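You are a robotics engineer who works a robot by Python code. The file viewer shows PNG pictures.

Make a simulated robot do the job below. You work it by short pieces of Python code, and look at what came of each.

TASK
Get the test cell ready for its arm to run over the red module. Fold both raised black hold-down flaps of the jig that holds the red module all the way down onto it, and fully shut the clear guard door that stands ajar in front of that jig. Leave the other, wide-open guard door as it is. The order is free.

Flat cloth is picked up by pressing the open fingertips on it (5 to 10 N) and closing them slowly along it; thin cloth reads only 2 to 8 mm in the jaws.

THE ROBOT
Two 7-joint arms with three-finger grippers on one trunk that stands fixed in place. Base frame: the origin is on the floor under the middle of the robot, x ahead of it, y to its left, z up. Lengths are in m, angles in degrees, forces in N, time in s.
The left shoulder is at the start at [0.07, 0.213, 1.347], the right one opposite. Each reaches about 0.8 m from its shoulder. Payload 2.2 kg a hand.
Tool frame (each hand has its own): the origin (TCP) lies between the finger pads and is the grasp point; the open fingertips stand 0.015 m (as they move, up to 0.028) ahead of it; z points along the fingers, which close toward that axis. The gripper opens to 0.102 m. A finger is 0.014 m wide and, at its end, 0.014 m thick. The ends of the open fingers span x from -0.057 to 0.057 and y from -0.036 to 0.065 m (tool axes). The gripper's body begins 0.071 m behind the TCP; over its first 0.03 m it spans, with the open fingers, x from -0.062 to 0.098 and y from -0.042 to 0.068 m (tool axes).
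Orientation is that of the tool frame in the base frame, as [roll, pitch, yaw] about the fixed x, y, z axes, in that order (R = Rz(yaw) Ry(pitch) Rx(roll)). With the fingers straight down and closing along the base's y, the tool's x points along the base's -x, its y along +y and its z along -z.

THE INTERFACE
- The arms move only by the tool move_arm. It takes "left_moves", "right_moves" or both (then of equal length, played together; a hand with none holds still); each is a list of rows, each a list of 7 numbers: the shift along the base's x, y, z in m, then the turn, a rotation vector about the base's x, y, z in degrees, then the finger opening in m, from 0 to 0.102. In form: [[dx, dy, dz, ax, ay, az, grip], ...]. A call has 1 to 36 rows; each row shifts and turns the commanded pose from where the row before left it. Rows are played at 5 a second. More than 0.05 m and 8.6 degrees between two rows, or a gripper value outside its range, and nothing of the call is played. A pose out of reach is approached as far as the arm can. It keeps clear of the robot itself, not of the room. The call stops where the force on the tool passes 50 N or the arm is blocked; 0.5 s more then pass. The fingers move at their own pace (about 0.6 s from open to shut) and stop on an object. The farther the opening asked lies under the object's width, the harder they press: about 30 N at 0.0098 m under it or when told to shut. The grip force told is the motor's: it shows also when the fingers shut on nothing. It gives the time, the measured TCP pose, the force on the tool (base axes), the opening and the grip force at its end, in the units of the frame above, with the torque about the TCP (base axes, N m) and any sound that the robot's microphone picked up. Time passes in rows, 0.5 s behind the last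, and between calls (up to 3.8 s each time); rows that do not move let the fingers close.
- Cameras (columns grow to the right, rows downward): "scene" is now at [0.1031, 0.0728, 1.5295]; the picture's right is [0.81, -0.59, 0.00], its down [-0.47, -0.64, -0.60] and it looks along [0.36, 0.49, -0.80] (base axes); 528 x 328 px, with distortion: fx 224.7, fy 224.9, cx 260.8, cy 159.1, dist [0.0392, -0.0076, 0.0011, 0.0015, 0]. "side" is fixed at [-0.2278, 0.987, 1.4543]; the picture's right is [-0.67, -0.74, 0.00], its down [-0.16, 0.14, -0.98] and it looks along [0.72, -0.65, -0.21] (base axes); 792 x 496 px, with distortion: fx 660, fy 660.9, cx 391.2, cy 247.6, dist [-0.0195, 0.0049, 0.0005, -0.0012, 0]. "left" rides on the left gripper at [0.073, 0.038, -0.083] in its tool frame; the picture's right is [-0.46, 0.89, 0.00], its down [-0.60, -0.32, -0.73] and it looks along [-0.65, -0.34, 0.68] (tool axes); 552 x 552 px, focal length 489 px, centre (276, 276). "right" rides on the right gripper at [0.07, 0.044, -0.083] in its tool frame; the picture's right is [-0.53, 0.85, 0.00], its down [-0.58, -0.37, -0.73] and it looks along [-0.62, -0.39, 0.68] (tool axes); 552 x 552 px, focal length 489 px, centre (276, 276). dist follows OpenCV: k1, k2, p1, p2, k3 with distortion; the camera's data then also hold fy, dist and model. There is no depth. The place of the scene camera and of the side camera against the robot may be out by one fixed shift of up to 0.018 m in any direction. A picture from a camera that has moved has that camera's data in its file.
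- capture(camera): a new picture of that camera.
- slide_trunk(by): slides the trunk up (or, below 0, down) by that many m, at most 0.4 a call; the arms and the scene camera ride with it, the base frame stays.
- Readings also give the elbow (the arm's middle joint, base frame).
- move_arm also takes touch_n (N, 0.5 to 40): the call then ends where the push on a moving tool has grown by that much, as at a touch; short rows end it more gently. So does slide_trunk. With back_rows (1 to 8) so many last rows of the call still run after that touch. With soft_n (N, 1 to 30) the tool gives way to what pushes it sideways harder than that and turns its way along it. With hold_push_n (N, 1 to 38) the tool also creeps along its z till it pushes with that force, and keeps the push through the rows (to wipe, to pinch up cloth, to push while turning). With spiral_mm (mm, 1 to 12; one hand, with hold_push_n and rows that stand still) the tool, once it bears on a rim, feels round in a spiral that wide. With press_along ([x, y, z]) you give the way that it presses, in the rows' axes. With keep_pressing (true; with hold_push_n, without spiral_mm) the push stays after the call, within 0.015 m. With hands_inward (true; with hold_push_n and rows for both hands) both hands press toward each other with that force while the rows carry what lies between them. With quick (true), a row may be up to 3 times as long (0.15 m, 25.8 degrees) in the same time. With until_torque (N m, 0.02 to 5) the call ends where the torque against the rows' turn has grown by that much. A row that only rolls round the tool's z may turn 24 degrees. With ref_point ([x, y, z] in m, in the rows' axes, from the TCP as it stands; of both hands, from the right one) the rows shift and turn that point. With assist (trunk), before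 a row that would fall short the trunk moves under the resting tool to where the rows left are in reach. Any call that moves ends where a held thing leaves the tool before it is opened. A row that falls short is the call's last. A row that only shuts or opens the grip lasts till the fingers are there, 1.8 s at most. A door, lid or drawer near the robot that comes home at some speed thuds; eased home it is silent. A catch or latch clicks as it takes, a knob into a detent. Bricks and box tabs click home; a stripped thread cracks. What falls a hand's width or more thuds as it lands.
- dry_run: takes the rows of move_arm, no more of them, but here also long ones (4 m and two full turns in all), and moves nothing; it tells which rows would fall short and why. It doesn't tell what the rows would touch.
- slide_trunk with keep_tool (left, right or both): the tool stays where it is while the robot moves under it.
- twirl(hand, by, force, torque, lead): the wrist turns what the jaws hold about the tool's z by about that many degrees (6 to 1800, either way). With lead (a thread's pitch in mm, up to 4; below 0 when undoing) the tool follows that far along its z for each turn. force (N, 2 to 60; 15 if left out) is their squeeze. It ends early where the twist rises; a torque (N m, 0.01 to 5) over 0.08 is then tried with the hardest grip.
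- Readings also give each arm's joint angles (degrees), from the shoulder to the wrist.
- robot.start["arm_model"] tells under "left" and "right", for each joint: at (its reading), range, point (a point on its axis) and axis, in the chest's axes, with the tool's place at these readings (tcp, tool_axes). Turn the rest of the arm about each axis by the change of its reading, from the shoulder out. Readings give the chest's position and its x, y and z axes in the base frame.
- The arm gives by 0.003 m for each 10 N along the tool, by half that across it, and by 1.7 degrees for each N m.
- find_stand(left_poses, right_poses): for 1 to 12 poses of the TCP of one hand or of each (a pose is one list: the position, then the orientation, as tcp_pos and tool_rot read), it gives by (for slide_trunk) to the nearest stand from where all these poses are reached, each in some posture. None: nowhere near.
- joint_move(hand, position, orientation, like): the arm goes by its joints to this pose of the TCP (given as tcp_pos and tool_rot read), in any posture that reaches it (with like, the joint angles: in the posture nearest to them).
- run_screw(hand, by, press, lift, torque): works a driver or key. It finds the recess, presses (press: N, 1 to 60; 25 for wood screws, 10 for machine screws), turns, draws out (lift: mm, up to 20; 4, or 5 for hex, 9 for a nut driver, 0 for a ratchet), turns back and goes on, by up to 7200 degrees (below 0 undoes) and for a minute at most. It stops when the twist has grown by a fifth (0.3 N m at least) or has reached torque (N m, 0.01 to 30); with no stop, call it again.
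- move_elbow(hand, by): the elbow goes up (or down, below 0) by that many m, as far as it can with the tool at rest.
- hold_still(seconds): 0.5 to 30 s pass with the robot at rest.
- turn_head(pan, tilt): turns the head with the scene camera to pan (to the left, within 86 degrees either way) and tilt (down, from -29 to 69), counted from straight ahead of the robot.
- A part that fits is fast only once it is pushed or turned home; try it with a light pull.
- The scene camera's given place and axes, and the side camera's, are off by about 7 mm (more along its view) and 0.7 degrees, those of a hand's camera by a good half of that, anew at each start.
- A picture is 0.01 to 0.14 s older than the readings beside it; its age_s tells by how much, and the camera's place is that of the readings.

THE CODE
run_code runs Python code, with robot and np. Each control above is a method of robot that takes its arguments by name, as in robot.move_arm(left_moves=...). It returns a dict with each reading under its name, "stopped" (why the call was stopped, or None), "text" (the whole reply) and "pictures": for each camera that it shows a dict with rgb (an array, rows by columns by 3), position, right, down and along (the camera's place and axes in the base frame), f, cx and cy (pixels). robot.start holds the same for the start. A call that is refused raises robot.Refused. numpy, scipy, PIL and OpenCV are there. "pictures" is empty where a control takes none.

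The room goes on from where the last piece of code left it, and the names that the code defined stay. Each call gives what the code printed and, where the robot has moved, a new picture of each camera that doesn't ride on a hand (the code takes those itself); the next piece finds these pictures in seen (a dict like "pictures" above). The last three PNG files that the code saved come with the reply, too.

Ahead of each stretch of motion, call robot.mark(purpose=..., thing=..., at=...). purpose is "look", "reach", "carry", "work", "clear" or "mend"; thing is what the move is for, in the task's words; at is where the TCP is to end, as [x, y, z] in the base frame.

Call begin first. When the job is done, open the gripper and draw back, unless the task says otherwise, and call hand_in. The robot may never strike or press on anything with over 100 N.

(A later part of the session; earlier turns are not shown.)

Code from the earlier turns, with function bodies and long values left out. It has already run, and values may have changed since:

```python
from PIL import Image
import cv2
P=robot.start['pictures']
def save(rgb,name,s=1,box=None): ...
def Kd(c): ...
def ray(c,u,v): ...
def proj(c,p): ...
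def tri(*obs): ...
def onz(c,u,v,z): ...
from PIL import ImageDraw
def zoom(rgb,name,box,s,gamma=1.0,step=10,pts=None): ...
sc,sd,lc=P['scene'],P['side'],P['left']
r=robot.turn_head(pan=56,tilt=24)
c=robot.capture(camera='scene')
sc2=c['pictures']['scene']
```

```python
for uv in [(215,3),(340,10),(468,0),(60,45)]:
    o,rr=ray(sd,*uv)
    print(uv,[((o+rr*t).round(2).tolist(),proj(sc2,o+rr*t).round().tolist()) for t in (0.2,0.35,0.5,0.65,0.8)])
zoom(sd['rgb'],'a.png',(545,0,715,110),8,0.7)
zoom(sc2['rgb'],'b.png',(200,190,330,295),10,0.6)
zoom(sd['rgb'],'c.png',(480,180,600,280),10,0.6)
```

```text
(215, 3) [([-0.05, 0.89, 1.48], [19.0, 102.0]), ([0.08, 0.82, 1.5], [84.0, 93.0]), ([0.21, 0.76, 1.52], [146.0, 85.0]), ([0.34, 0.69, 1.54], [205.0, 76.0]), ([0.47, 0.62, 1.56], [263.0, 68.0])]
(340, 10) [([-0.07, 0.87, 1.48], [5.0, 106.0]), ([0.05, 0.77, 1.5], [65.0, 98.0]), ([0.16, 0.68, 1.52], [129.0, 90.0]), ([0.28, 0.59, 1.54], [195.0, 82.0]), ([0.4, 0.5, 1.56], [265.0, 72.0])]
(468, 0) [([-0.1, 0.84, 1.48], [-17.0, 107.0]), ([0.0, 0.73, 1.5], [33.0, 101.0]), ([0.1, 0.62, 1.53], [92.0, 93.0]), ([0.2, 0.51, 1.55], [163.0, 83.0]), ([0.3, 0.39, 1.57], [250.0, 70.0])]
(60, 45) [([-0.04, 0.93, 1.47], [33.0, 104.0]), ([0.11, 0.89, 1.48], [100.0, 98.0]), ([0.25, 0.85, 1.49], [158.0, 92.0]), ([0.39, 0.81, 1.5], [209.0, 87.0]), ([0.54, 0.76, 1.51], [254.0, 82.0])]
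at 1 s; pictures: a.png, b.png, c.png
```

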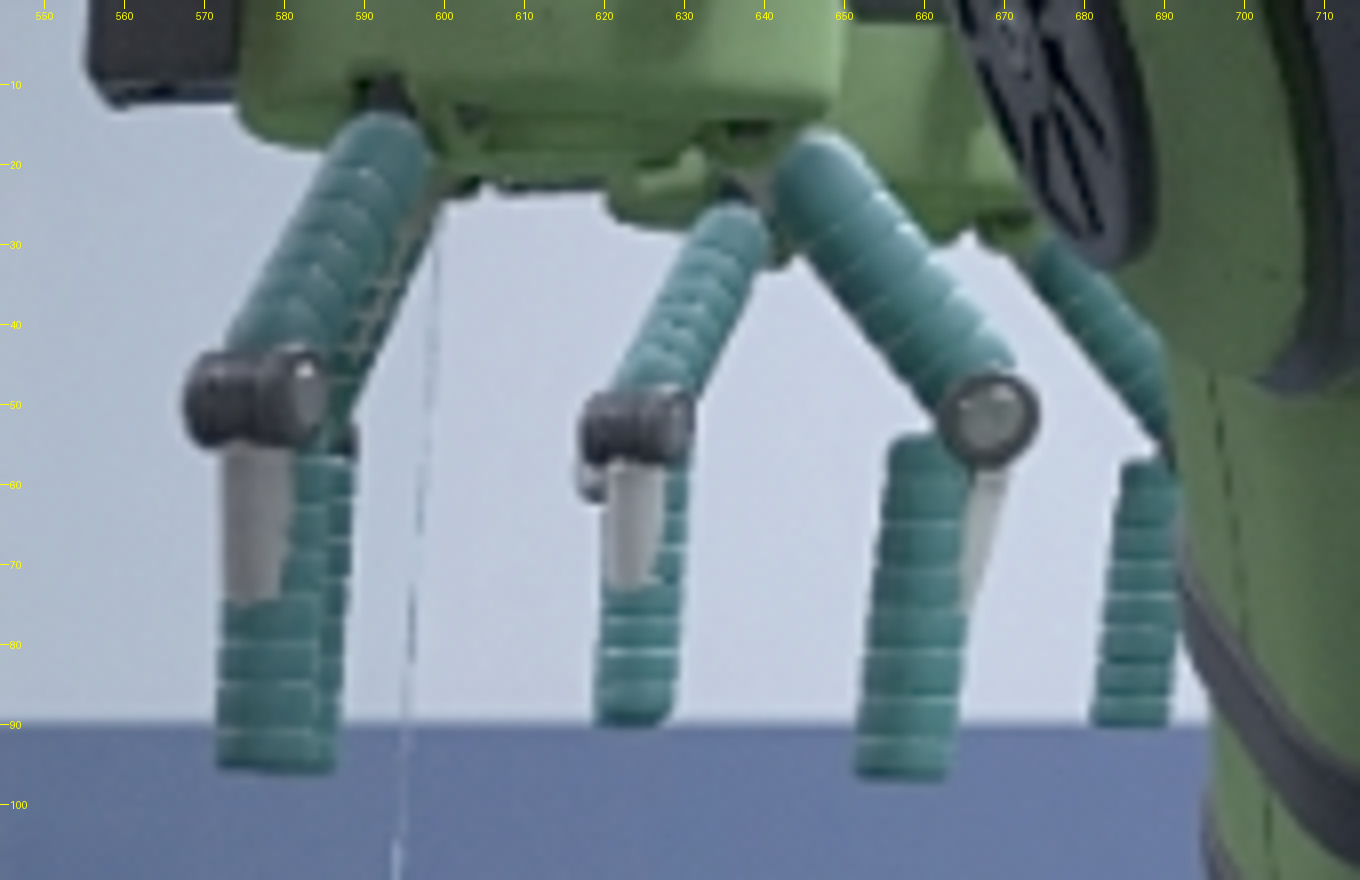

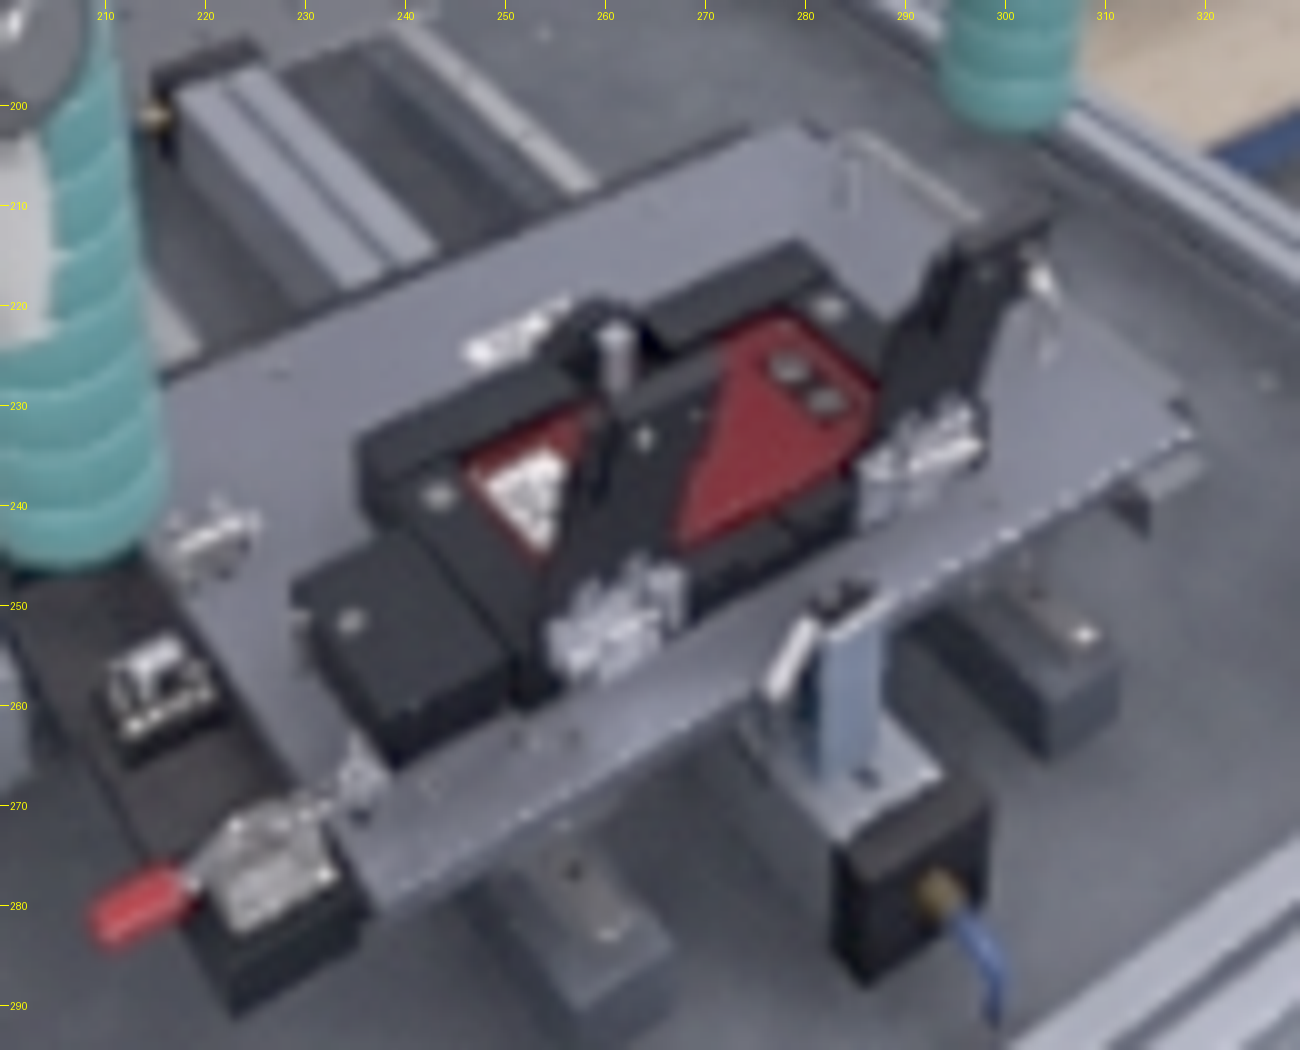

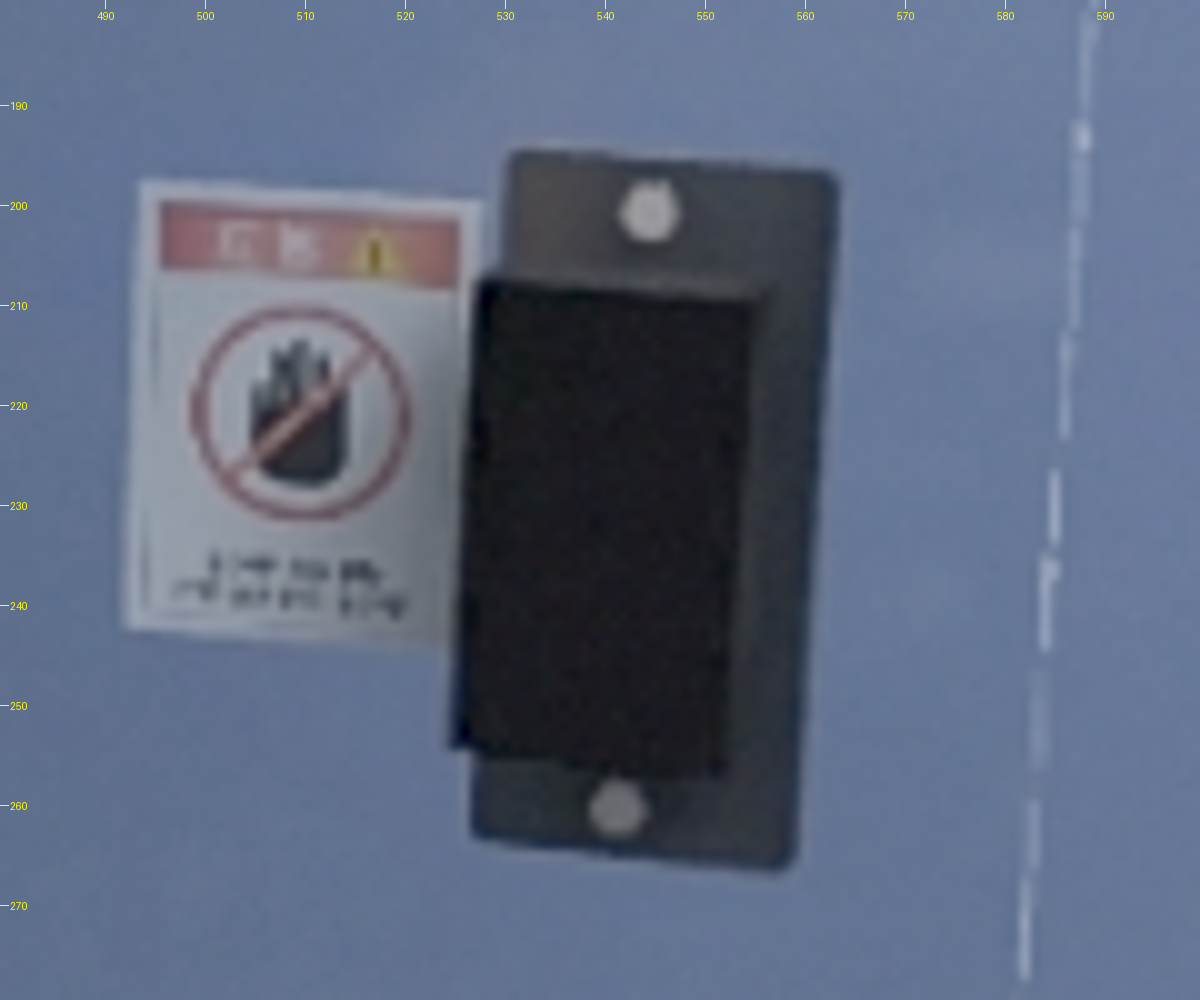

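```python
from scipy.spatial.transform import Rotation as Rot
from scipy.optimize import least_squares
def Rm(rpy): return Rot.from_euler('xyz',rpy,degrees=True).as_matrix()
def rpy(R): return Rot.from_matrix(R).as_euler('xyz',degrees=True)
def adj(c,p,sh=np.zeros(3)):
    B=np.stack([c['right'],c['down'],c['along']],1)
    B2=B@Rot.from_rotvec(p[3:6]).as_matrix()
    d=dict(c);d['position']=np.array(c['position'])+B@p[:3]+sh
    d['right'],d['down'],d['along']=B2.T
    return d
S=robot.start
def tips(r,h,rad=0.057,z=0.015):
    R=Rm(r[h+'_tool_rot']);p=np.array(r[h+'_tcp_pos'])
    return [p+R@np.array([rad*np.sin(a),rad*np.cos(a),z]) for a in np.radians([0,120,240])]
LA,LB,LC=tips(S,'left');RA,RB,RC=tips(S,'right')
cams={'sc':('scene',sc),'sc2':('scene',sc2),'sd':('side',sd),'lc':('left',lc),'rc':('right',P['right'])}
known=[('sd',LA,(578,95.7),1),('sd',LB,(657,97),1),('sd',LC,(581,96),1.5),('sd',RA,(624,90.2),1),('sd',RB,(685.7,90.3),1),
 ('sc2',LB,(206.5,240.5),2),('sc2',LC,(300.3,198.5),2),('sc2',LA,(219.3,178.5),2),('sc',LB,(185.7,44),2),('sc',LC,(294.3,9),2)]
for k,p,uv,s in known: print(k,proj(cams[k][1],p).round(1),uv)
feats={'dotfar':{'sc':(274,88.3),'sd':(187.3,424.2),'sc2':(282.5,220)},
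'dotnear':{'sc':(235,106.5),'sd':(253.3,479),'sc2':(243.3,239)},
'screw':{'sc':(227,117.5),'sd':(299.3,489.5),'sc2':(234.5,251.6)},
'l1':{'sc':(269.5,94.5),'sd':(206.8,433),'sc2':(278.3,226.2)},
'l2':{'sc':(273.3,97),'sd':(221.6,428),'sc2':(282,229.5)},
'pin':{'sc':(252.2,91.3),'sd':(197,449),'sc2':(261,223)},
'jigc':{'sc':(270.5,81.8),'sd':(155.5,427.5),'sc2':(279,213.3)},
'ffx':{'sc':(297.5,75),'sd':(253.5,327.5),'sc2':(304.5,211.3)},
'doorb':{'sc':(312.3,253),'sd':(569,437.5),'lc':(215.3,32.7)},
'doorh':{'sc':(365,114.5),'sc2':(380.5,252),'lc':(501,247.5)},
'dscrew':{'sc':(375.5,135),'sd':(544.5,200.7),'lc':(241,280),'sc2':(399.5,307)},
'boxtl':{'sd':(527.3,207.5),'lc':(280,269.5),'sc':(362.8,126.5),'sc2':(383.3,293)},
'boxbr':{'sd':(551,257),'lc':(239.8,186),'sc':(341.5,173)},
'warn':{'sd':(517,205),'lc':(282,296.5)},
'redc':{'sd':(495.5,199.5),'lc':(314.5,318)},
'room':{'sd':(395.7,317),'lc':(194,443.5),'rc':(252,429.5)},
}
def BA(verbose=True):
    names=list(feats)
    X0=np.array([tri(*[(cams[k][1],*uv) for k,uv in feats[n].items()])[0] for n in names])
    idx={'scene':0,'side':6,'left':12,'right':18}
    def getc(x):
        return {k:adj(c,x[idx[t]:idx[t]+6],x[24:27] if t=='scene' else x[27:30] if t=='side' else np.zeros(3)) for k,(t,c) in cams.items()}
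    sig=np.array(([.004,.004,.007]+[.009]*3)*2+([.0025]*3+[.005]*3)*2+[.008]*6)
    def res(x):
        C=getc(x);o=[x[:30]/sig]
        for k,p,uv,s in known:o.append((proj(C[k],p)-uv)/s)
        for i,n in enumerate(names):
            for k,uv in feats[n].items():o.append((proj(C[k],x[30+3*i:33+3*i])-uv)/0.7)
        return np.concatenate(o)
    s=least_squares(res,np.r_[np.zeros(30),X0.ravel()],loss='soft_l1',x_scale=0.01)
    x=s.x;C=getc(x)
    pts={n:x[30+3*i:33+3*i] for i,n in enumerate(names)}
    if verbose:
        print(x[:30].round(4).reshape(5,6),s.cost)
        for n in names:print(n,pts[n].round(4),{k:(proj(C[k],pts[n])-uv).round(1).tolist() for k,uv in feats[n].items()})
        print([(k,(proj(C[k],p)-uv).round(1).tolist()) for k,p,uv,s in known])
    def fix(t,c): return adj(c,x[idx[t]:idx[t]+6],x[24:27] if t=='scene' else x[27:30] if t=='side' else np.zeros(3))
    return C,pts,fix
C,pts,fix=BA()
```

```text
sd [560.1 100.3] (578, 95.7)
sd [639.  100.7] (657, 97)
sd [565.6 100.6] (581, 96)
sd [609.3  93. ] (624, 90.2)
sd [670.2  93.4] (685.7, 90.3)
sc2 [198.1 220.9] (206.5, 240.5)
sc2 [287.5 187. ] (300.3, 198.5)
sc2 [212.9 169. ] (219.3, 178.5)
sc [173.4  23.6] (185.7, 44)
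sc [279.7  -5.8] (294.3, 9)
[[-0.0009 -0.0025 -0.0046  0.0064  0.0009  0.0055]
 [-0.0023  0.0005  0.0015 -0.0043 -0.0031 -0.0085]
 [-0.0001 -0.0044  0.0016  0.0031 -0.0023  0.    ]
 [ 0.0002  0.0001 -0.     -0.0018  0.0025 -0.0008]
 [ 0.0023  0.0214 -0.001   0.0107  0.0062 -0.0024]] 13.088279687020206
dotfar [0.5766 0.6523 1.0213] {'sc': [-0.0, 0.1], 'sd': [-0.1, -0.1], 'sc2': [-0.1, 0.4]}
dotnear [0.4026 0.6525 1.0207] {'sc': [0.0, -0.0], 'sd': [-0.0, -0.0], 'sc2': [-0.0, 0.1]}
screw [0.3522 0.6226 1.0188] {'sc': [0.2, -0.1], 'sd': [0.0, 0.0], 'sc2': [-0.1, -0.0]}
l1 [0.5459 0.6393 1.016 ] {'sc': [0.1, -0.2], 'sd': [0.0, 0.0], 'sc2': [-0.1, 0.2]}
l2 [0.5461 0.6177 1.016 ] {'sc': [-0.0, 0.2], 'sd': [-0.1, -0.1], 'sc2': [-0.1, 0.2]}
pin [0.494  0.6776 1.0291] {'sc': [-0.0, 0.0], 'sd': [-0.0, -0.0], 'sc2': [-0.0, 0.1]}
jigc [0.5899 0.6905 1.0241] {'sc': [0.1, -0.1], 'sd': [-0.0, -0.0], 'sc2': [-0.1, 0.1]}
ffx [0.5783 0.544  1.1327] {'sc': [0.0, -0.8], 'sd': [0.3, 0.5], 'sc2': [0.3, -0.9]}
doorb [0.3035 0.1479 0.9327] {'sc': [-0.2, 0.0], 'sd': [-0.1, 0.0], 'lc': [-0.1, 0.1]}
doorh [0.8208 0.3922 0.9456] {'sc': [0.4, 0.2], 'sc2': [-0.3, -0.2], 'lc': [-0.0, -0.0]}
dscrew [0.3572 0.175  1.3072] {'sc': [-0.5, -0.1], 'sd': [0.1, -0.6], 'lc': [0.5, 0.1], 'sc2': [0.3, 1.2]}
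boxtl [0.3698 0.2    1.2965] {'sd': [-0.2, 0.4], 'lc': [-0.5, -0.2], 'sc': [0.3, -0.2], 'sc2': [-0.1, -0.8]}
boxbr [0.3335 0.1829 1.2257] {'sd': [0.6, 0.1], 'lc': [0.3, 0.1], 'sc': [0.2, -0.0]}
warn [0.3987 0.1872 1.2962] {'sd': [-0.3, -0.2], 'lc': [-0.1, -0.1]}
redc [0.4288 0.2018 1.3024] {'sd': [-0.1, -0.1], 'lc': [-0.0, -0.0]}
room [ 2.656 -1.624  0.141] {'sd': [0.0, 0.1], 'lc': [-0.0, -0.0], 'rc': [0.1, 0.1]}
[('sd', [-0.3, 0.2]), ('sd', [-0.1, -0.0]), ('sd', [0.7, 0.5]), ('sd', [0.3, -0.6]), ('sd', [-0.3, 0.2]), ('sc2', [0.8, -1.3]), ('sc2', [-0.5, 0.6]), ('sc2', [0.3, 0.5]), ('sc', [0.0, 0.0]), ('sc', [-1.4, 1.0])]
at 1 s; pictures: none, as the robot has not moved
```

```python
def onp(c,u,v,ax,val):
    o,r=ray(c,u,v);return (o+r*(val-o[ax])/r[ax]).round(4)
s=C['sd']
for n,uv in [('far hinge +x',(231.5,405)),('far hinge -x',(250,418)),('near hinge +x',(283,441.5)),('near hinge -x',(306.5,458)),('jig corner front near',(311,463)),('back near',(229,494))]:
    print(n,onp(s,*uv,2,1.022))
for n,uv in [('far tip +x in',(250,328.5)),('far tip -x in',(265,336.5)),('far tip -x out',(268.5,335)),('near tip +x in',(304,356.3)),('near tip +x out',(308.5,355.5)),('near tip -x in',(322.5,366.5)),('near tip -x out',(327.3,365))]:
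    print(n,onp(s,*uv,2,1.133))
for n,uv,x in [('near step -x',(317.5,395.5),0.408),('near step +x',(293.7,380),0.453),('pad top',(299.5,402),0.42),('pad bot',(295,423.5),0.42)]:
    print(n,onp(s,*uv,0,x))
for k,l in [('sc',[(287,79.5),(252,96),(263,91),(255,97.7),(290,81)]),('sc2',[(295,215.5),(261,232),(272,226),(264,233)])]:
    print(k,[onp(C[k],*uv,2,1.131) for uv in l])
# sill
print('sill',[onp(C['sc'],*uv,2,0.94) for uv in [(290,149),(355,110),(215,202),(290,164),(2,327),(70,287)]])
print('sill lc',[onp(C['lc'],*uv,2,0.94) for uv in [(504.5,244),(527,237.5),(481,150),(442,0),(480,0)]])
print('post',tri((C['sc'],212.5,158),(C['sc2'],214.5,305)))
print('stop',tri((C['sc'],275.5,116.5),(C['sc2'],285.3,251)))
print('handle',tri((C['sc'],295.5,84.3),(C['sc2'],303.6,217.3),(C['sd'],191,394)))
print('hinge top', onp(C['sc2'],451,20,0,0.82))
```

```text
far hinge +x [0.5878 0.5797 1.022 ]
far hinge -x [0.5355 0.5798 1.022 ]
near hinge +x [0.4513 0.5806 1.022 ]
near hinge -x [0.3984 0.5808 1.022 ]
jig corner front near [0.3853 0.5832 1.022 ]
back near [0.3921 0.6893 1.022 ]
far tip +x in [0.5793 0.5495 1.133 ]
far tip -x in [0.5375 0.5504 1.133 ]
far tip -x out [0.5395 0.5436 1.133 ]
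near tip +x in [0.4434 0.5506 1.133 ]
near tip +x out [0.4419 0.5448 1.133 ]
near tip -x in [0.4015 0.5522 1.133 ]
near tip -x out [0.4015 0.545  1.133 ]
near step -x [0.408  0.5559 1.0936]
near step +x [0.453  0.5607 1.1005]
pad top [0.42   0.5746 1.0865]
pad bot [0.42   0.582  1.0601]
sc [array([0.5355, 0.5441, 1.131 ]), array([0.4024, 0.5422, 1.131 ]), array([0.4418, 0.5421, 1.131 ]), array([0.4048, 0.5308, 1.131 ]), array([0.5377, 0.5325, 1.131 ])]
sc2 [array([0.5354, 0.5439, 1.131 ]), array([0.403 , 0.5429, 1.131 ]), array([0.4447, 0.5455, 1.131 ]), array([0.4078, 0.5346, 1.131 ])]
sill [array([0.4807, 0.4371, 0.94  ]), array([0.8182, 0.4369, 0.94  ]), array([0.174 , 0.4149, 0.94  ]), array([0.4386, 0.3886, 0.94  ]), array([-0.316 ,  0.4303,  0.94  ]), array([-0.1933,  0.4264,  0.94  ])]
sill lc [array([0.8212, 0.3995, 0.94  ]), array([0.8231, 0.4355, 0.94  ]), array([0.6136, 0.3998, 0.94  ]), array([0.3915, 0.3986, 0.94  ]), array([0.4116, 0.437 , 0.94  ])]
post (array([0.2289, 0.4989, 1.0192]), [0.0011, 0.0011])
stop (array([0.5086, 0.5538, 0.9889]), [0.0011, 0.0011])
handle (array([0.6487, 0.6131, 1.0291]), [0.0013, 0.0008, 0.0016])
hinge top [0.82   0.3798 1.6636]
at 1 s; pictures: none, as the robot has not moved
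```

```python
from scipy.spatial.transform import Slerp
from scipy.interpolate import CubicSpline
def unit(v): v=np.array(v,float);return v/np.linalg.norm(v)
def aim(R0,d,roll=0):
    d=unit(d);z=R0[:,2];ax=np.cross(z,d);a=np.arctan2(np.linalg.norm(ax),z@d)
    return Rot.from_rotvec(d*np.radians(roll)).as_matrix()@Rot.from_rotvec(unit(ax)*a).as_matrix()@R0
def rows_from(ps,Rs,g):
    out=[]
    for i in range(1,len(ps)):
        rv=Rot.from_matrix(Rs[i]@Rs[i-1].T).as_rotvec(degrees=True)
        out.append([float(v) for v in (*(np.array(ps[i])-ps[i-1]),*rv,g)])
    return out
def path(wps,R0,R1,g,n=None,vmax=0.04,wmax=7):
    wps=np.array(wps,float);L=np.r_[0,np.cumsum(np.linalg.norm(np.diff(wps,axis=0),axis=1))]
    f=CubicSpline(L/L[-1],wps,bc_type='natural')
    ang=np.degrees(Rot.from_matrix(R1@R0.T).magnitude())
    if n is None:n=int(np.ceil(max(L[-1]/vmax,ang/wmax)))+3
    v=np.minimum(1,np.minimum(np.arange(n)+.7,n-np.arange(n)-.3)/3);s=np.r_[0,np.cumsum(v)]/v.sum();s=np.clip(s,0,1)
    Rs=Slerp([0,1],Rot.from_matrix([R0,R1]))(s).as_matrix()
    return rows_from(f(s),Rs,g)
def pose(r,h): return np.array(r[h+'_tcp_pos']),Rm(r[h+'_tool_rot'])
p0,R0=pose(r,'left')
dW=unit([0.30,0.58,-0.757]);RW=aim(R0,dW)
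TIPZ=0.027
def support(R,n):
    return max(-n@(R@np.array([0.008*np.sin(a),0.008*np.cos(a),0])) for a in np.radians([0,120,240]))+0.007*np.sqrt(1-(n@R[:,2])**2)
HY,HZ=0.578,1.025
def flap_tcp(x,th,rad=0.085,t=0.008,R=None):
    R=RW if R is None else R
    th=np.radians(th);u=np.array([0,np.cos(th),np.sin(th)]);n=np.array([0,-np.sin(th),np.cos(th)])
    T=np.array([x,HY,HZ])+rad*u+(t+support(R,n))*n
    return T-TIPZ*R[:,2]
pre1=flap_tcp(0.423,106,t=0.038,rad=0.093)
print(pre1,rpy(RW))
rows1=path([p0,pre1],R0,RW,0.0)
print(len(rows1))
print(robot.dry_run(left_moves=rows1)['text'])
seq=[pre1]+[flap_tcp(0.423,a) for a in (106,70,35,0)]+[flap_tcp(0.559,106,t=0.035)]+[flap_tcp(0.559,a) for a in (106,70,35,0)]
d=robot.dry_run(left_moves=rows1+rows_from(seq,[RW]*len(seq),0.0));print(d)
```

```text
[0.41489777 0.48666183 1.12049335] [142.51638249  17.40173318 173.95521153]
15
every row is in reach
{'stopped': None, 'text': 'every row is in reach', 'every row is in reach': '', 'pictures': {}}
at 1 s; pictures: scene, side
```

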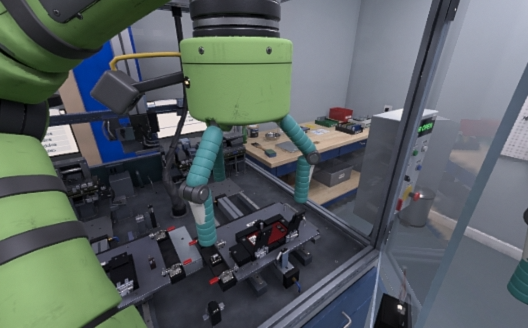

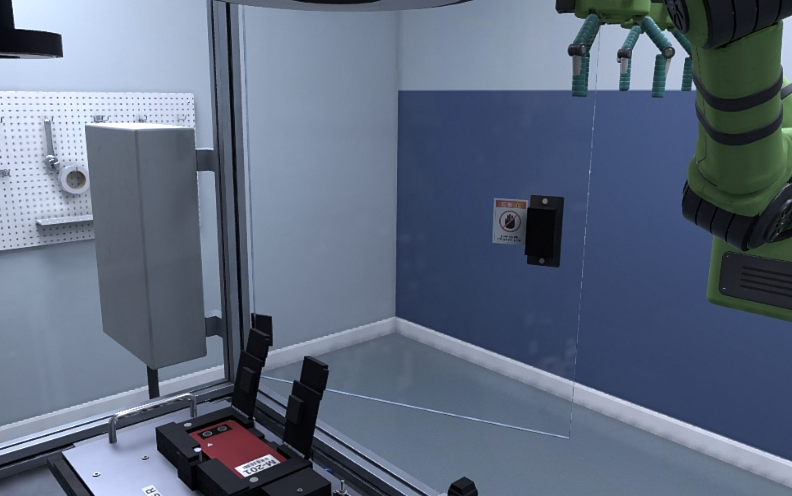

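```python
def brief(r,h='left'):
    print('stopped:',r['stopped'])
    print('\n'.join(l for l in r['text'].split('\n') if not l.startswith(('right_' if h=='left' else 'left_' if h=='right' else 'zzz','chest axes','trunk travel','head pan'))))
robot.mark(purpose="reach",thing="near raised black hold-down flap",at=pre1.round(4).tolist())
r=robot.move_arm(left_moves=rows1)
brief(r)
def grab(*names): return {n:robot.capture(camera=n)['pictures'][n] for n in names}
G1=grab('left','side','scene');r1=r
zoom(G1['left']['rgb'],'a.png',(0,0,552,552),2,0.7,step=20)
zoom(G1['side']['rgb'],'b.png',(200,200,520,496),4,0.6,step=20,pts=proj(C['sd'],np.array(tips(r,'left',0.008,0.028))))
```

```text
stopped: None
t: 4.9
left_tcp_pos: [0.4158, 0.4853, 1.1198]
left_tool_rot: [142.5, 17.4, 173.7]
left_contact_force: [-0.5, 0.0, 1.1]
left_ft_torque: [0.01, 0.03, -0.01]
left_width: 0.0
left_gripper_force: 30.1
left_joint angles: [-31.3, 109.6, 7.3, 123.8, -130.7, 75.2, -123.4]
left_elbow: [0.1505, 0.4972, 1.4155]
left joints allow a turn about the tool's z of: [70.0, -300.0]
chest position: [0.0003, -0.0008, 1.3467]
at 5 s; pictures: scene, side, a.png, b.png
```

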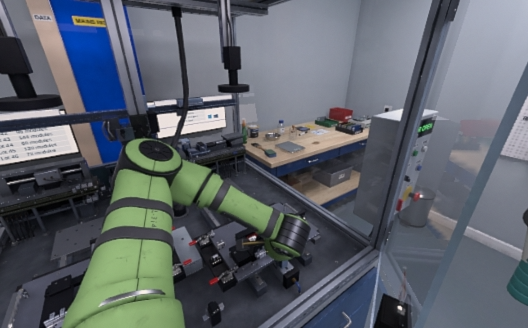

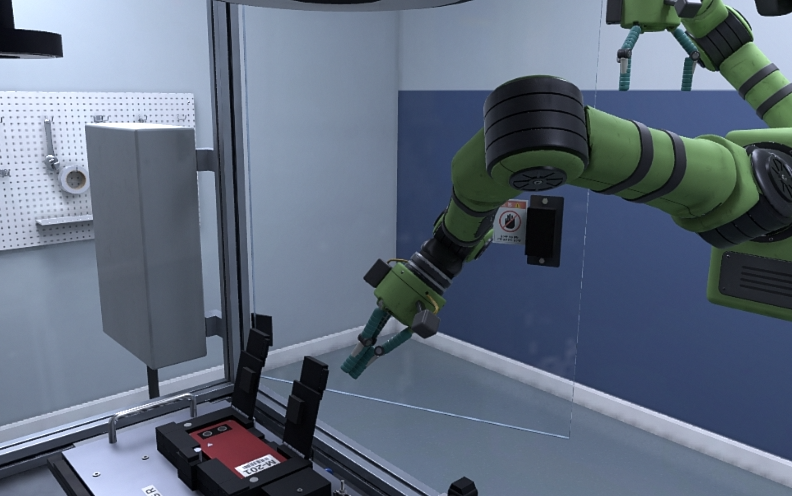

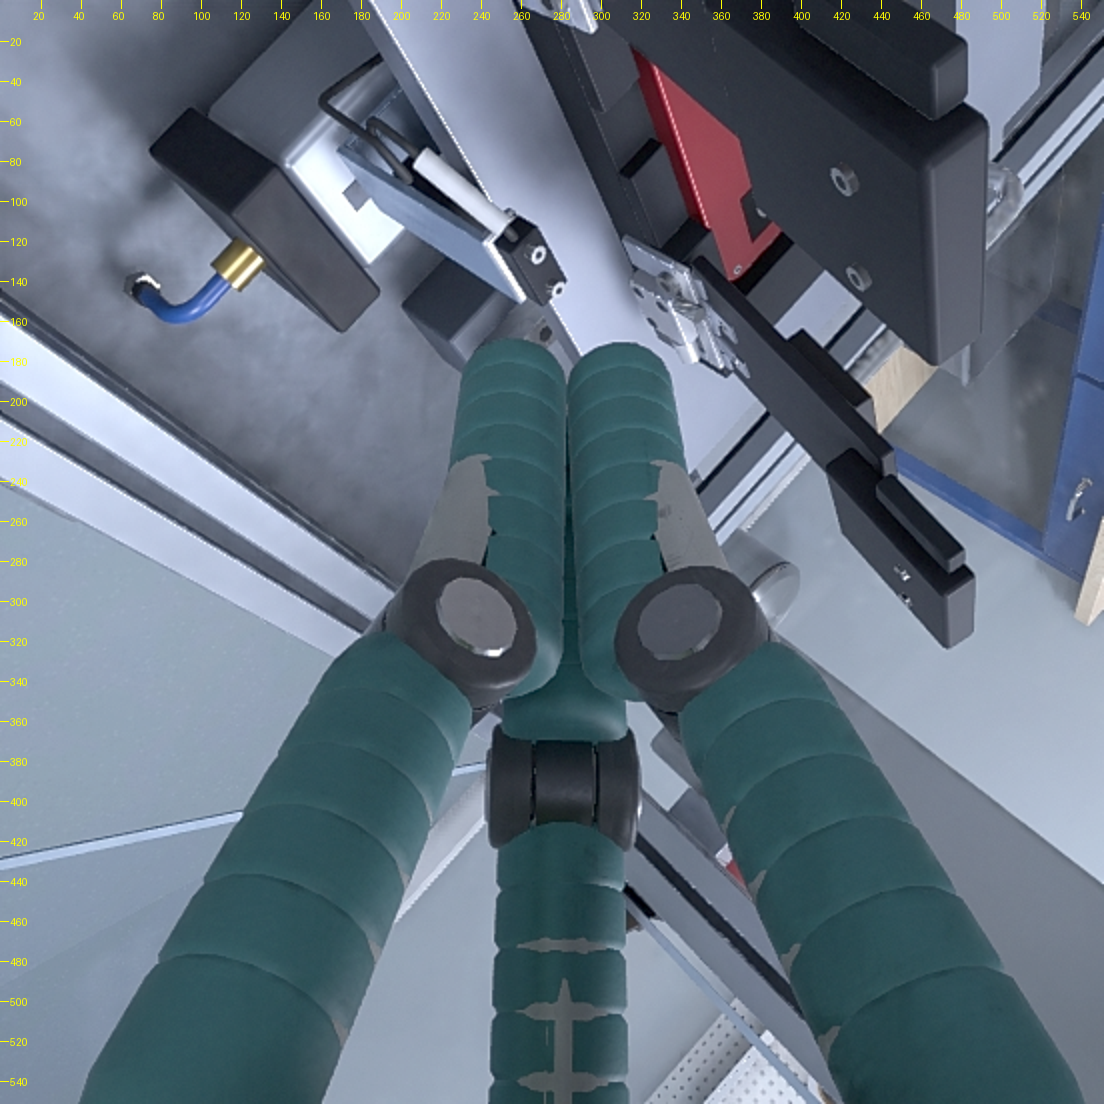

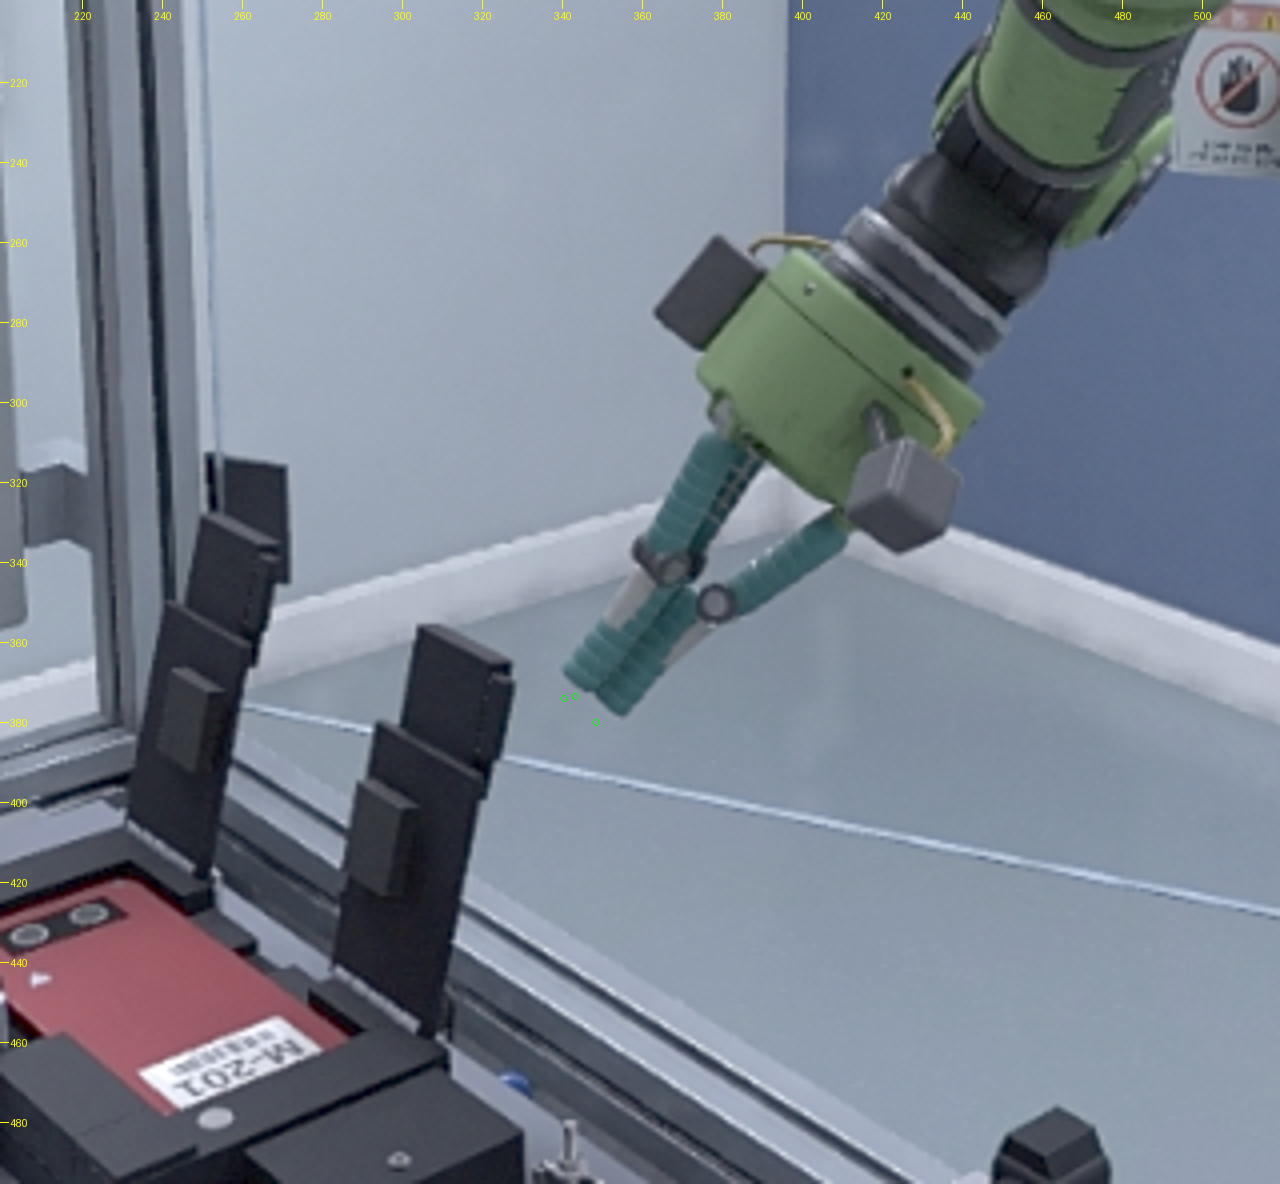

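```python
cams['l1']=('left',G1['left'])
feats['ffx']['l1']=(473.5,323)
feats['nfx']={'l1':(466,182.5),'sd':(308.5,355.5)}
feats['nfx_in']={'l1':(490,164),'sd':(304,356.3)}
feats['nfm']={'l1':(463,78),'sd':(327.3,365)}
feats['nfm_in']={'l1':(493,57),'sd':(322.5,366.5)}
feats['ffm']={'l1':(472,295),'sd':(268.5,335)}
feats['brass']={'l1':(119,132),'sc':(282.8,139.8),'sc2':(293.5,278.5),'lc':(801/1.5,62/1.5)}
feats['padf']={'l1':(434.5,199),'sd':(251,373.5)}
C,pts,fix=BA()
l=C['l1']
for n,uv,x in [('hinge knuckle',(326,131),0.54),('hinge knuckle2',(356,177),0.583),('flap base in',(352,127),0.537),('flap base out',(345,133),0.537),('step out',(412,238),0.54),('step in',(426,224),0.54),('base plate end in',(446,226),0.537),('tip out',(472,295),0.54)]:
    print(n,onp(l,*uv,0,x))
print('screws',onp(l,421.5,89.5,1,0.549),onp(l,429,137.5,1,0.549))
for z in (0.018,0.02,0.022): print(z,proj(C['sd'],np.array(tips(r,'left',0.008,z))).round(1).tolist(),proj(l,np.array(tips(r,'left',0.008,z))).round(1).tolist())
zoom(G1['left']['rgb'],'a.png',(290,100,510,340),5,0.6,step=20)
```

```text
[[-0.001  -0.0034 -0.0042  0.0061  0.0038  0.0056]
 [-0.0023  0.0005  0.0004 -0.0044 -0.006  -0.0072]
 [-0.0017 -0.0035 -0.0008  0.0039  0.0036  0.0004]
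 [ 0.0003  0.0001 -0.     -0.0007  0.0073 -0.0014]
 [ 0.0015  0.0207 -0.0011  0.0074  0.0085 -0.002 ]] 21.013231685110426
dotfar [0.5815 0.6546 1.0182] {'sc': [0.0, -0.0], 'sd': [-0.0, -0.1], 'sc2': [-0.1, 0.2]}
dotnear [0.4057 0.6544 1.0175] {'sc': [-0.0, 0.0], 'sd': [-0.0, -0.0], 'sc2': [-0.0, 0.1]}
screw [0.3547 0.6243 1.0157] {'sc': [0.1, -0.1], 'sd': [-0.0, -0.0], 'sc2': [-0.1, 0.0]}
l1 [0.5504 0.6414 1.0129] {'sc': [0.1, -0.3], 'sd': [0.0, 0.1], 'sc2': [-0.1, 0.1]}
l2 [0.5506 0.6197 1.0128] {'sc': [-0.0, 0.2], 'sd': [-0.1, -0.1], 'sc2': [-0.1, 0.1]}
pin [0.4981 0.6799 1.026 ] {'sc': [-0.0, -0.0], 'sd': [-0.0, -0.0], 'sc2': [0.0, 0.1]}
jigc [0.595  0.6931 1.021 ] {'sc': [0.1, -0.2], 'sd': [0.0, 0.1], 'sc2': [-0.0, 0.0]}
ffx [0.583  0.5452 1.13  ] {'sc': [0.2, -0.7], 'sd': [0.4, 1.0], 'sc2': [0.4, -0.9], 'l1': [0.1, -0.0]}
doorb [0.3047 0.1486 0.9298] {'sc': [-0.8, -0.3], 'sd': [-0.0, 0.2], 'lc': [-0.3, 0.3]}
doorh [0.8458 0.3994 0.9259] {'sc': [0.4, 0.5], 'sc2': [-0.3, -0.5], 'lc': [-0.1, -0.0]}
dscrew [0.3587 0.1746 1.3065] {'sc': [-0.3, -0.1], 'sd': [0.2, -0.6], 'lc': [0.6, -0.0], 'sc2': [0.3, 0.8]}
boxtl [0.3715 0.1998 1.2957] {'sd': [-0.2, 0.4], 'lc': [-0.6, -0.2], 'sc': [0.3, -0.2], 'sc2': [-0.1, -1.1]}
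boxbr [0.3348 0.1827 1.2244] {'sd': [0.7, 0.2], 'lc': [0.3, 0.2], 'sc': [0.0, 0.0]}
warn [0.4007 0.187  1.2955] {'sd': [-0.3, -0.2], 'lc': [-0.1, -0.1]}
redc [0.4309 0.2018 1.3018] {'sd': [-0.2, -0.2], 'lc': [-0.1, -0.1]}
room [ 2.6399 -1.5925  0.1511] {'sd': [-0.1, -0.0], 'lc': [-0.3, -0.1], 'rc': [0.2, 0.0]}
nfx [0.4473 0.5444 1.1295] {'l1': [0.0, 0.0], 'sd': [0.0, 0.2]}
nfx_in [0.4462 0.5522 1.1317] {'l1': [-0.1, -0.1], 'sd': [-0.1, -0.4]}
nfm [0.406  0.5447 1.1296] {'l1': [0.0, 0.0], 'sd': [0.1, 0.3]}
nfm_in [0.4062 0.5523 1.1315] {'l1': [-0.1, -0.1], 'sd': [-0.2, -1.1]}
ffm [0.5429 0.5455 1.1294] {'l1': [0.1, 0.2], 'sd': [0.0, 1.3]}
brass [0.5046 0.498  0.9141] {'l1': [-0.1, 0.2], 'sc': [0.0, 0.6], 'sc2': [0.1, 1.0], 'lc': [0.9, -0.1]}
padf [0.5415 0.5762 1.0845] {'l1': [-0.2, -0.1], 'sd': [-0.1, -0.9]}
[('sd', [-0.3, 0.4]), ('sd', [-0.3, -0.0]), ('sd', [0.9, 0.7]), ('sd', [0.5, -0.6]), ('sd', [-0.1, 0.1]), ('sc2', [0.8, -1.0]), ('sc2', [-0.8, 0.8]), ('sc2', [0.0, 0.7]), ('sc', [-0.1, -0.0]), ('sc', [-1.7, 1.0])]
hinge knuckle [0.54   0.5792 1.0047]
hinge knuckle2 [0.583  0.581  1.0146]
flap base in [0.537  0.5875 1.019 ]
flap base out [0.537  0.5823 1.0182]
step out [0.54   0.5522 1.09  ]
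step in [0.54   0.5621 1.0907]
base plate end in [0.537  0.5652 1.1003]
tip out [0.54   0.5447 1.13  ]
screws [0.422 0.549 1.113] [0.4421 0.549  1.1133]
0.018 [[347.4, 367.1], [355.4, 373.0], [350.1, 366.8]] [[297.3, 212.3], [243.9, 210.7], [269.1, 245.4]]
0.02 [[346.4, 368.3], [354.5, 374.2], [349.1, 368.0]] [[297.1, 207.5], [244.2, 205.8], [269.2, 240.5]]
0.022 [[345.5, 369.5], [353.5, 375.4], [348.2, 369.1]] [[296.8, 202.7], [244.5, 201.0], [269.2, 235.7]]
at 5 s; pictures: a.png
```

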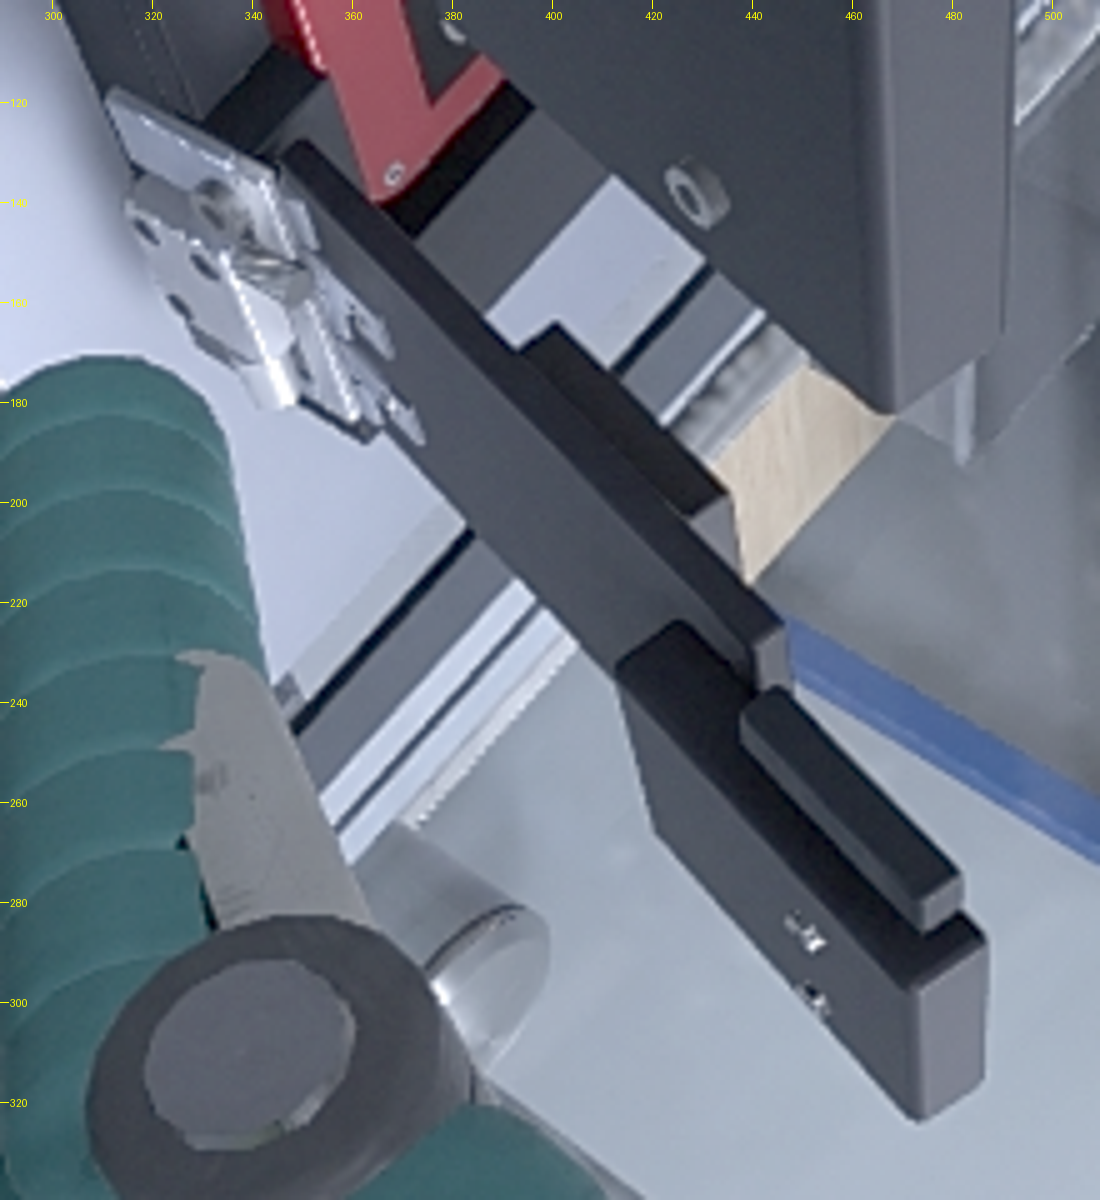

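```python
HY,HZ,TIPZ=0.582,1.022,0.0205
def arc(x):
    ths=[105,98,90,81,72,63,54,45,36,27,19,13,10]
    return [flap_tcp(x,a,rad=np.interp(a,[0,105],[0.097,0.087]),t=0.0075) for a in ths]
XN,XF=0.430,0.566
p,R=pose(r,'left')
A=arc(XN);seq=[p,p+(A[0]-p)*0.25,p+(A[0]-p)*0.65]+A
end=flap_tcp(XN,0,rad=0.097,t=0.0075)
robot.mark(purpose="work",thing="near raised black hold-down flap: fold it down",at=end.round(4).tolist())
r=robot.move_arm(left_moves=rows_from(seq,[RW]*len(seq),0.0));brief(r)
Gm=grab('left','side')
if r['stopped'] is None and np.linalg.norm(r['left_contact_force'])<10:
    r=robot.move_arm(left_moves=[[0,0.0006,-0.003,0,0,0,0]]*4+[[0,0,-0.002,0,0,0,0]]*7,touch_n=6);brief(r)
print(end)
G2=grab('left','side')
zoom(Gm['side']['rgb'],'a.png',(130,280,400,496),4,0.55,step=20)
zoom(G2['side']['rgb'],'b.png',(130,280,400,496),4,0.55,step=20)
zoom(G2['left']['rgb'],'c.png',(0,0,552,552),2,0.7,step=20)
```

```text
stopped: None
t: 8.4
left_tcp_pos: [0.4226, 0.6618, 1.0694]
left_tool_rot: [142.4, 17.4, 173.9]
left_contact_force: [0.2, -0.8, 0.0]
left_ft_torque: [0.03, 0.0, -0.02]
left_width: 0.0
left_gripper_force: 30.2
left_joint angles: [-32.4, 99.8, 0.0, 90.0, -130.9, 48.7, -148.4]
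left_elbow: [0.1222, 0.5119, 1.3763]
left joints allow a turn about the tool's z of: [110.0, -330.0]
chest position: [0.0006, 0.0, 1.3479]
heard: click
stopped: stopped in row 8 (left hand): the force on the tool changed by as much as was asked; the commanded pose now lies on the row's line, as far along as the tool got
t: 10.5
left_tcp_pos: [0.4246, 0.6645, 1.0582]
left_tool_rot: [142.3, 17.4, 173.8]
left_contact_force: [-0.9, 0.8, 2.3]
left_ft_torque: [0.05, 0.03, 0.01]
left_width: 0.0
left_gripper_force: 29.3
left_joint angles: [-39.9, 101.5, 3.7, 88.4, -131.4, 46.0, -145.3]
left_elbow: [0.129, 0.5102, 1.3773]
left joints allow a turn about the tool's z of: [110.0, -320.0]
chest position: [0.0001, -0.0001, 1.3478]
stopped in row 8 (left hand): the force on the tool changed by as much as was asked; the commanded pose now lies on the row's line, as far along as the tool got
[0.4238483  0.66710672 1.05398973]
at 11 s; pictures: scene, side, a.png, b.png, c.png
```

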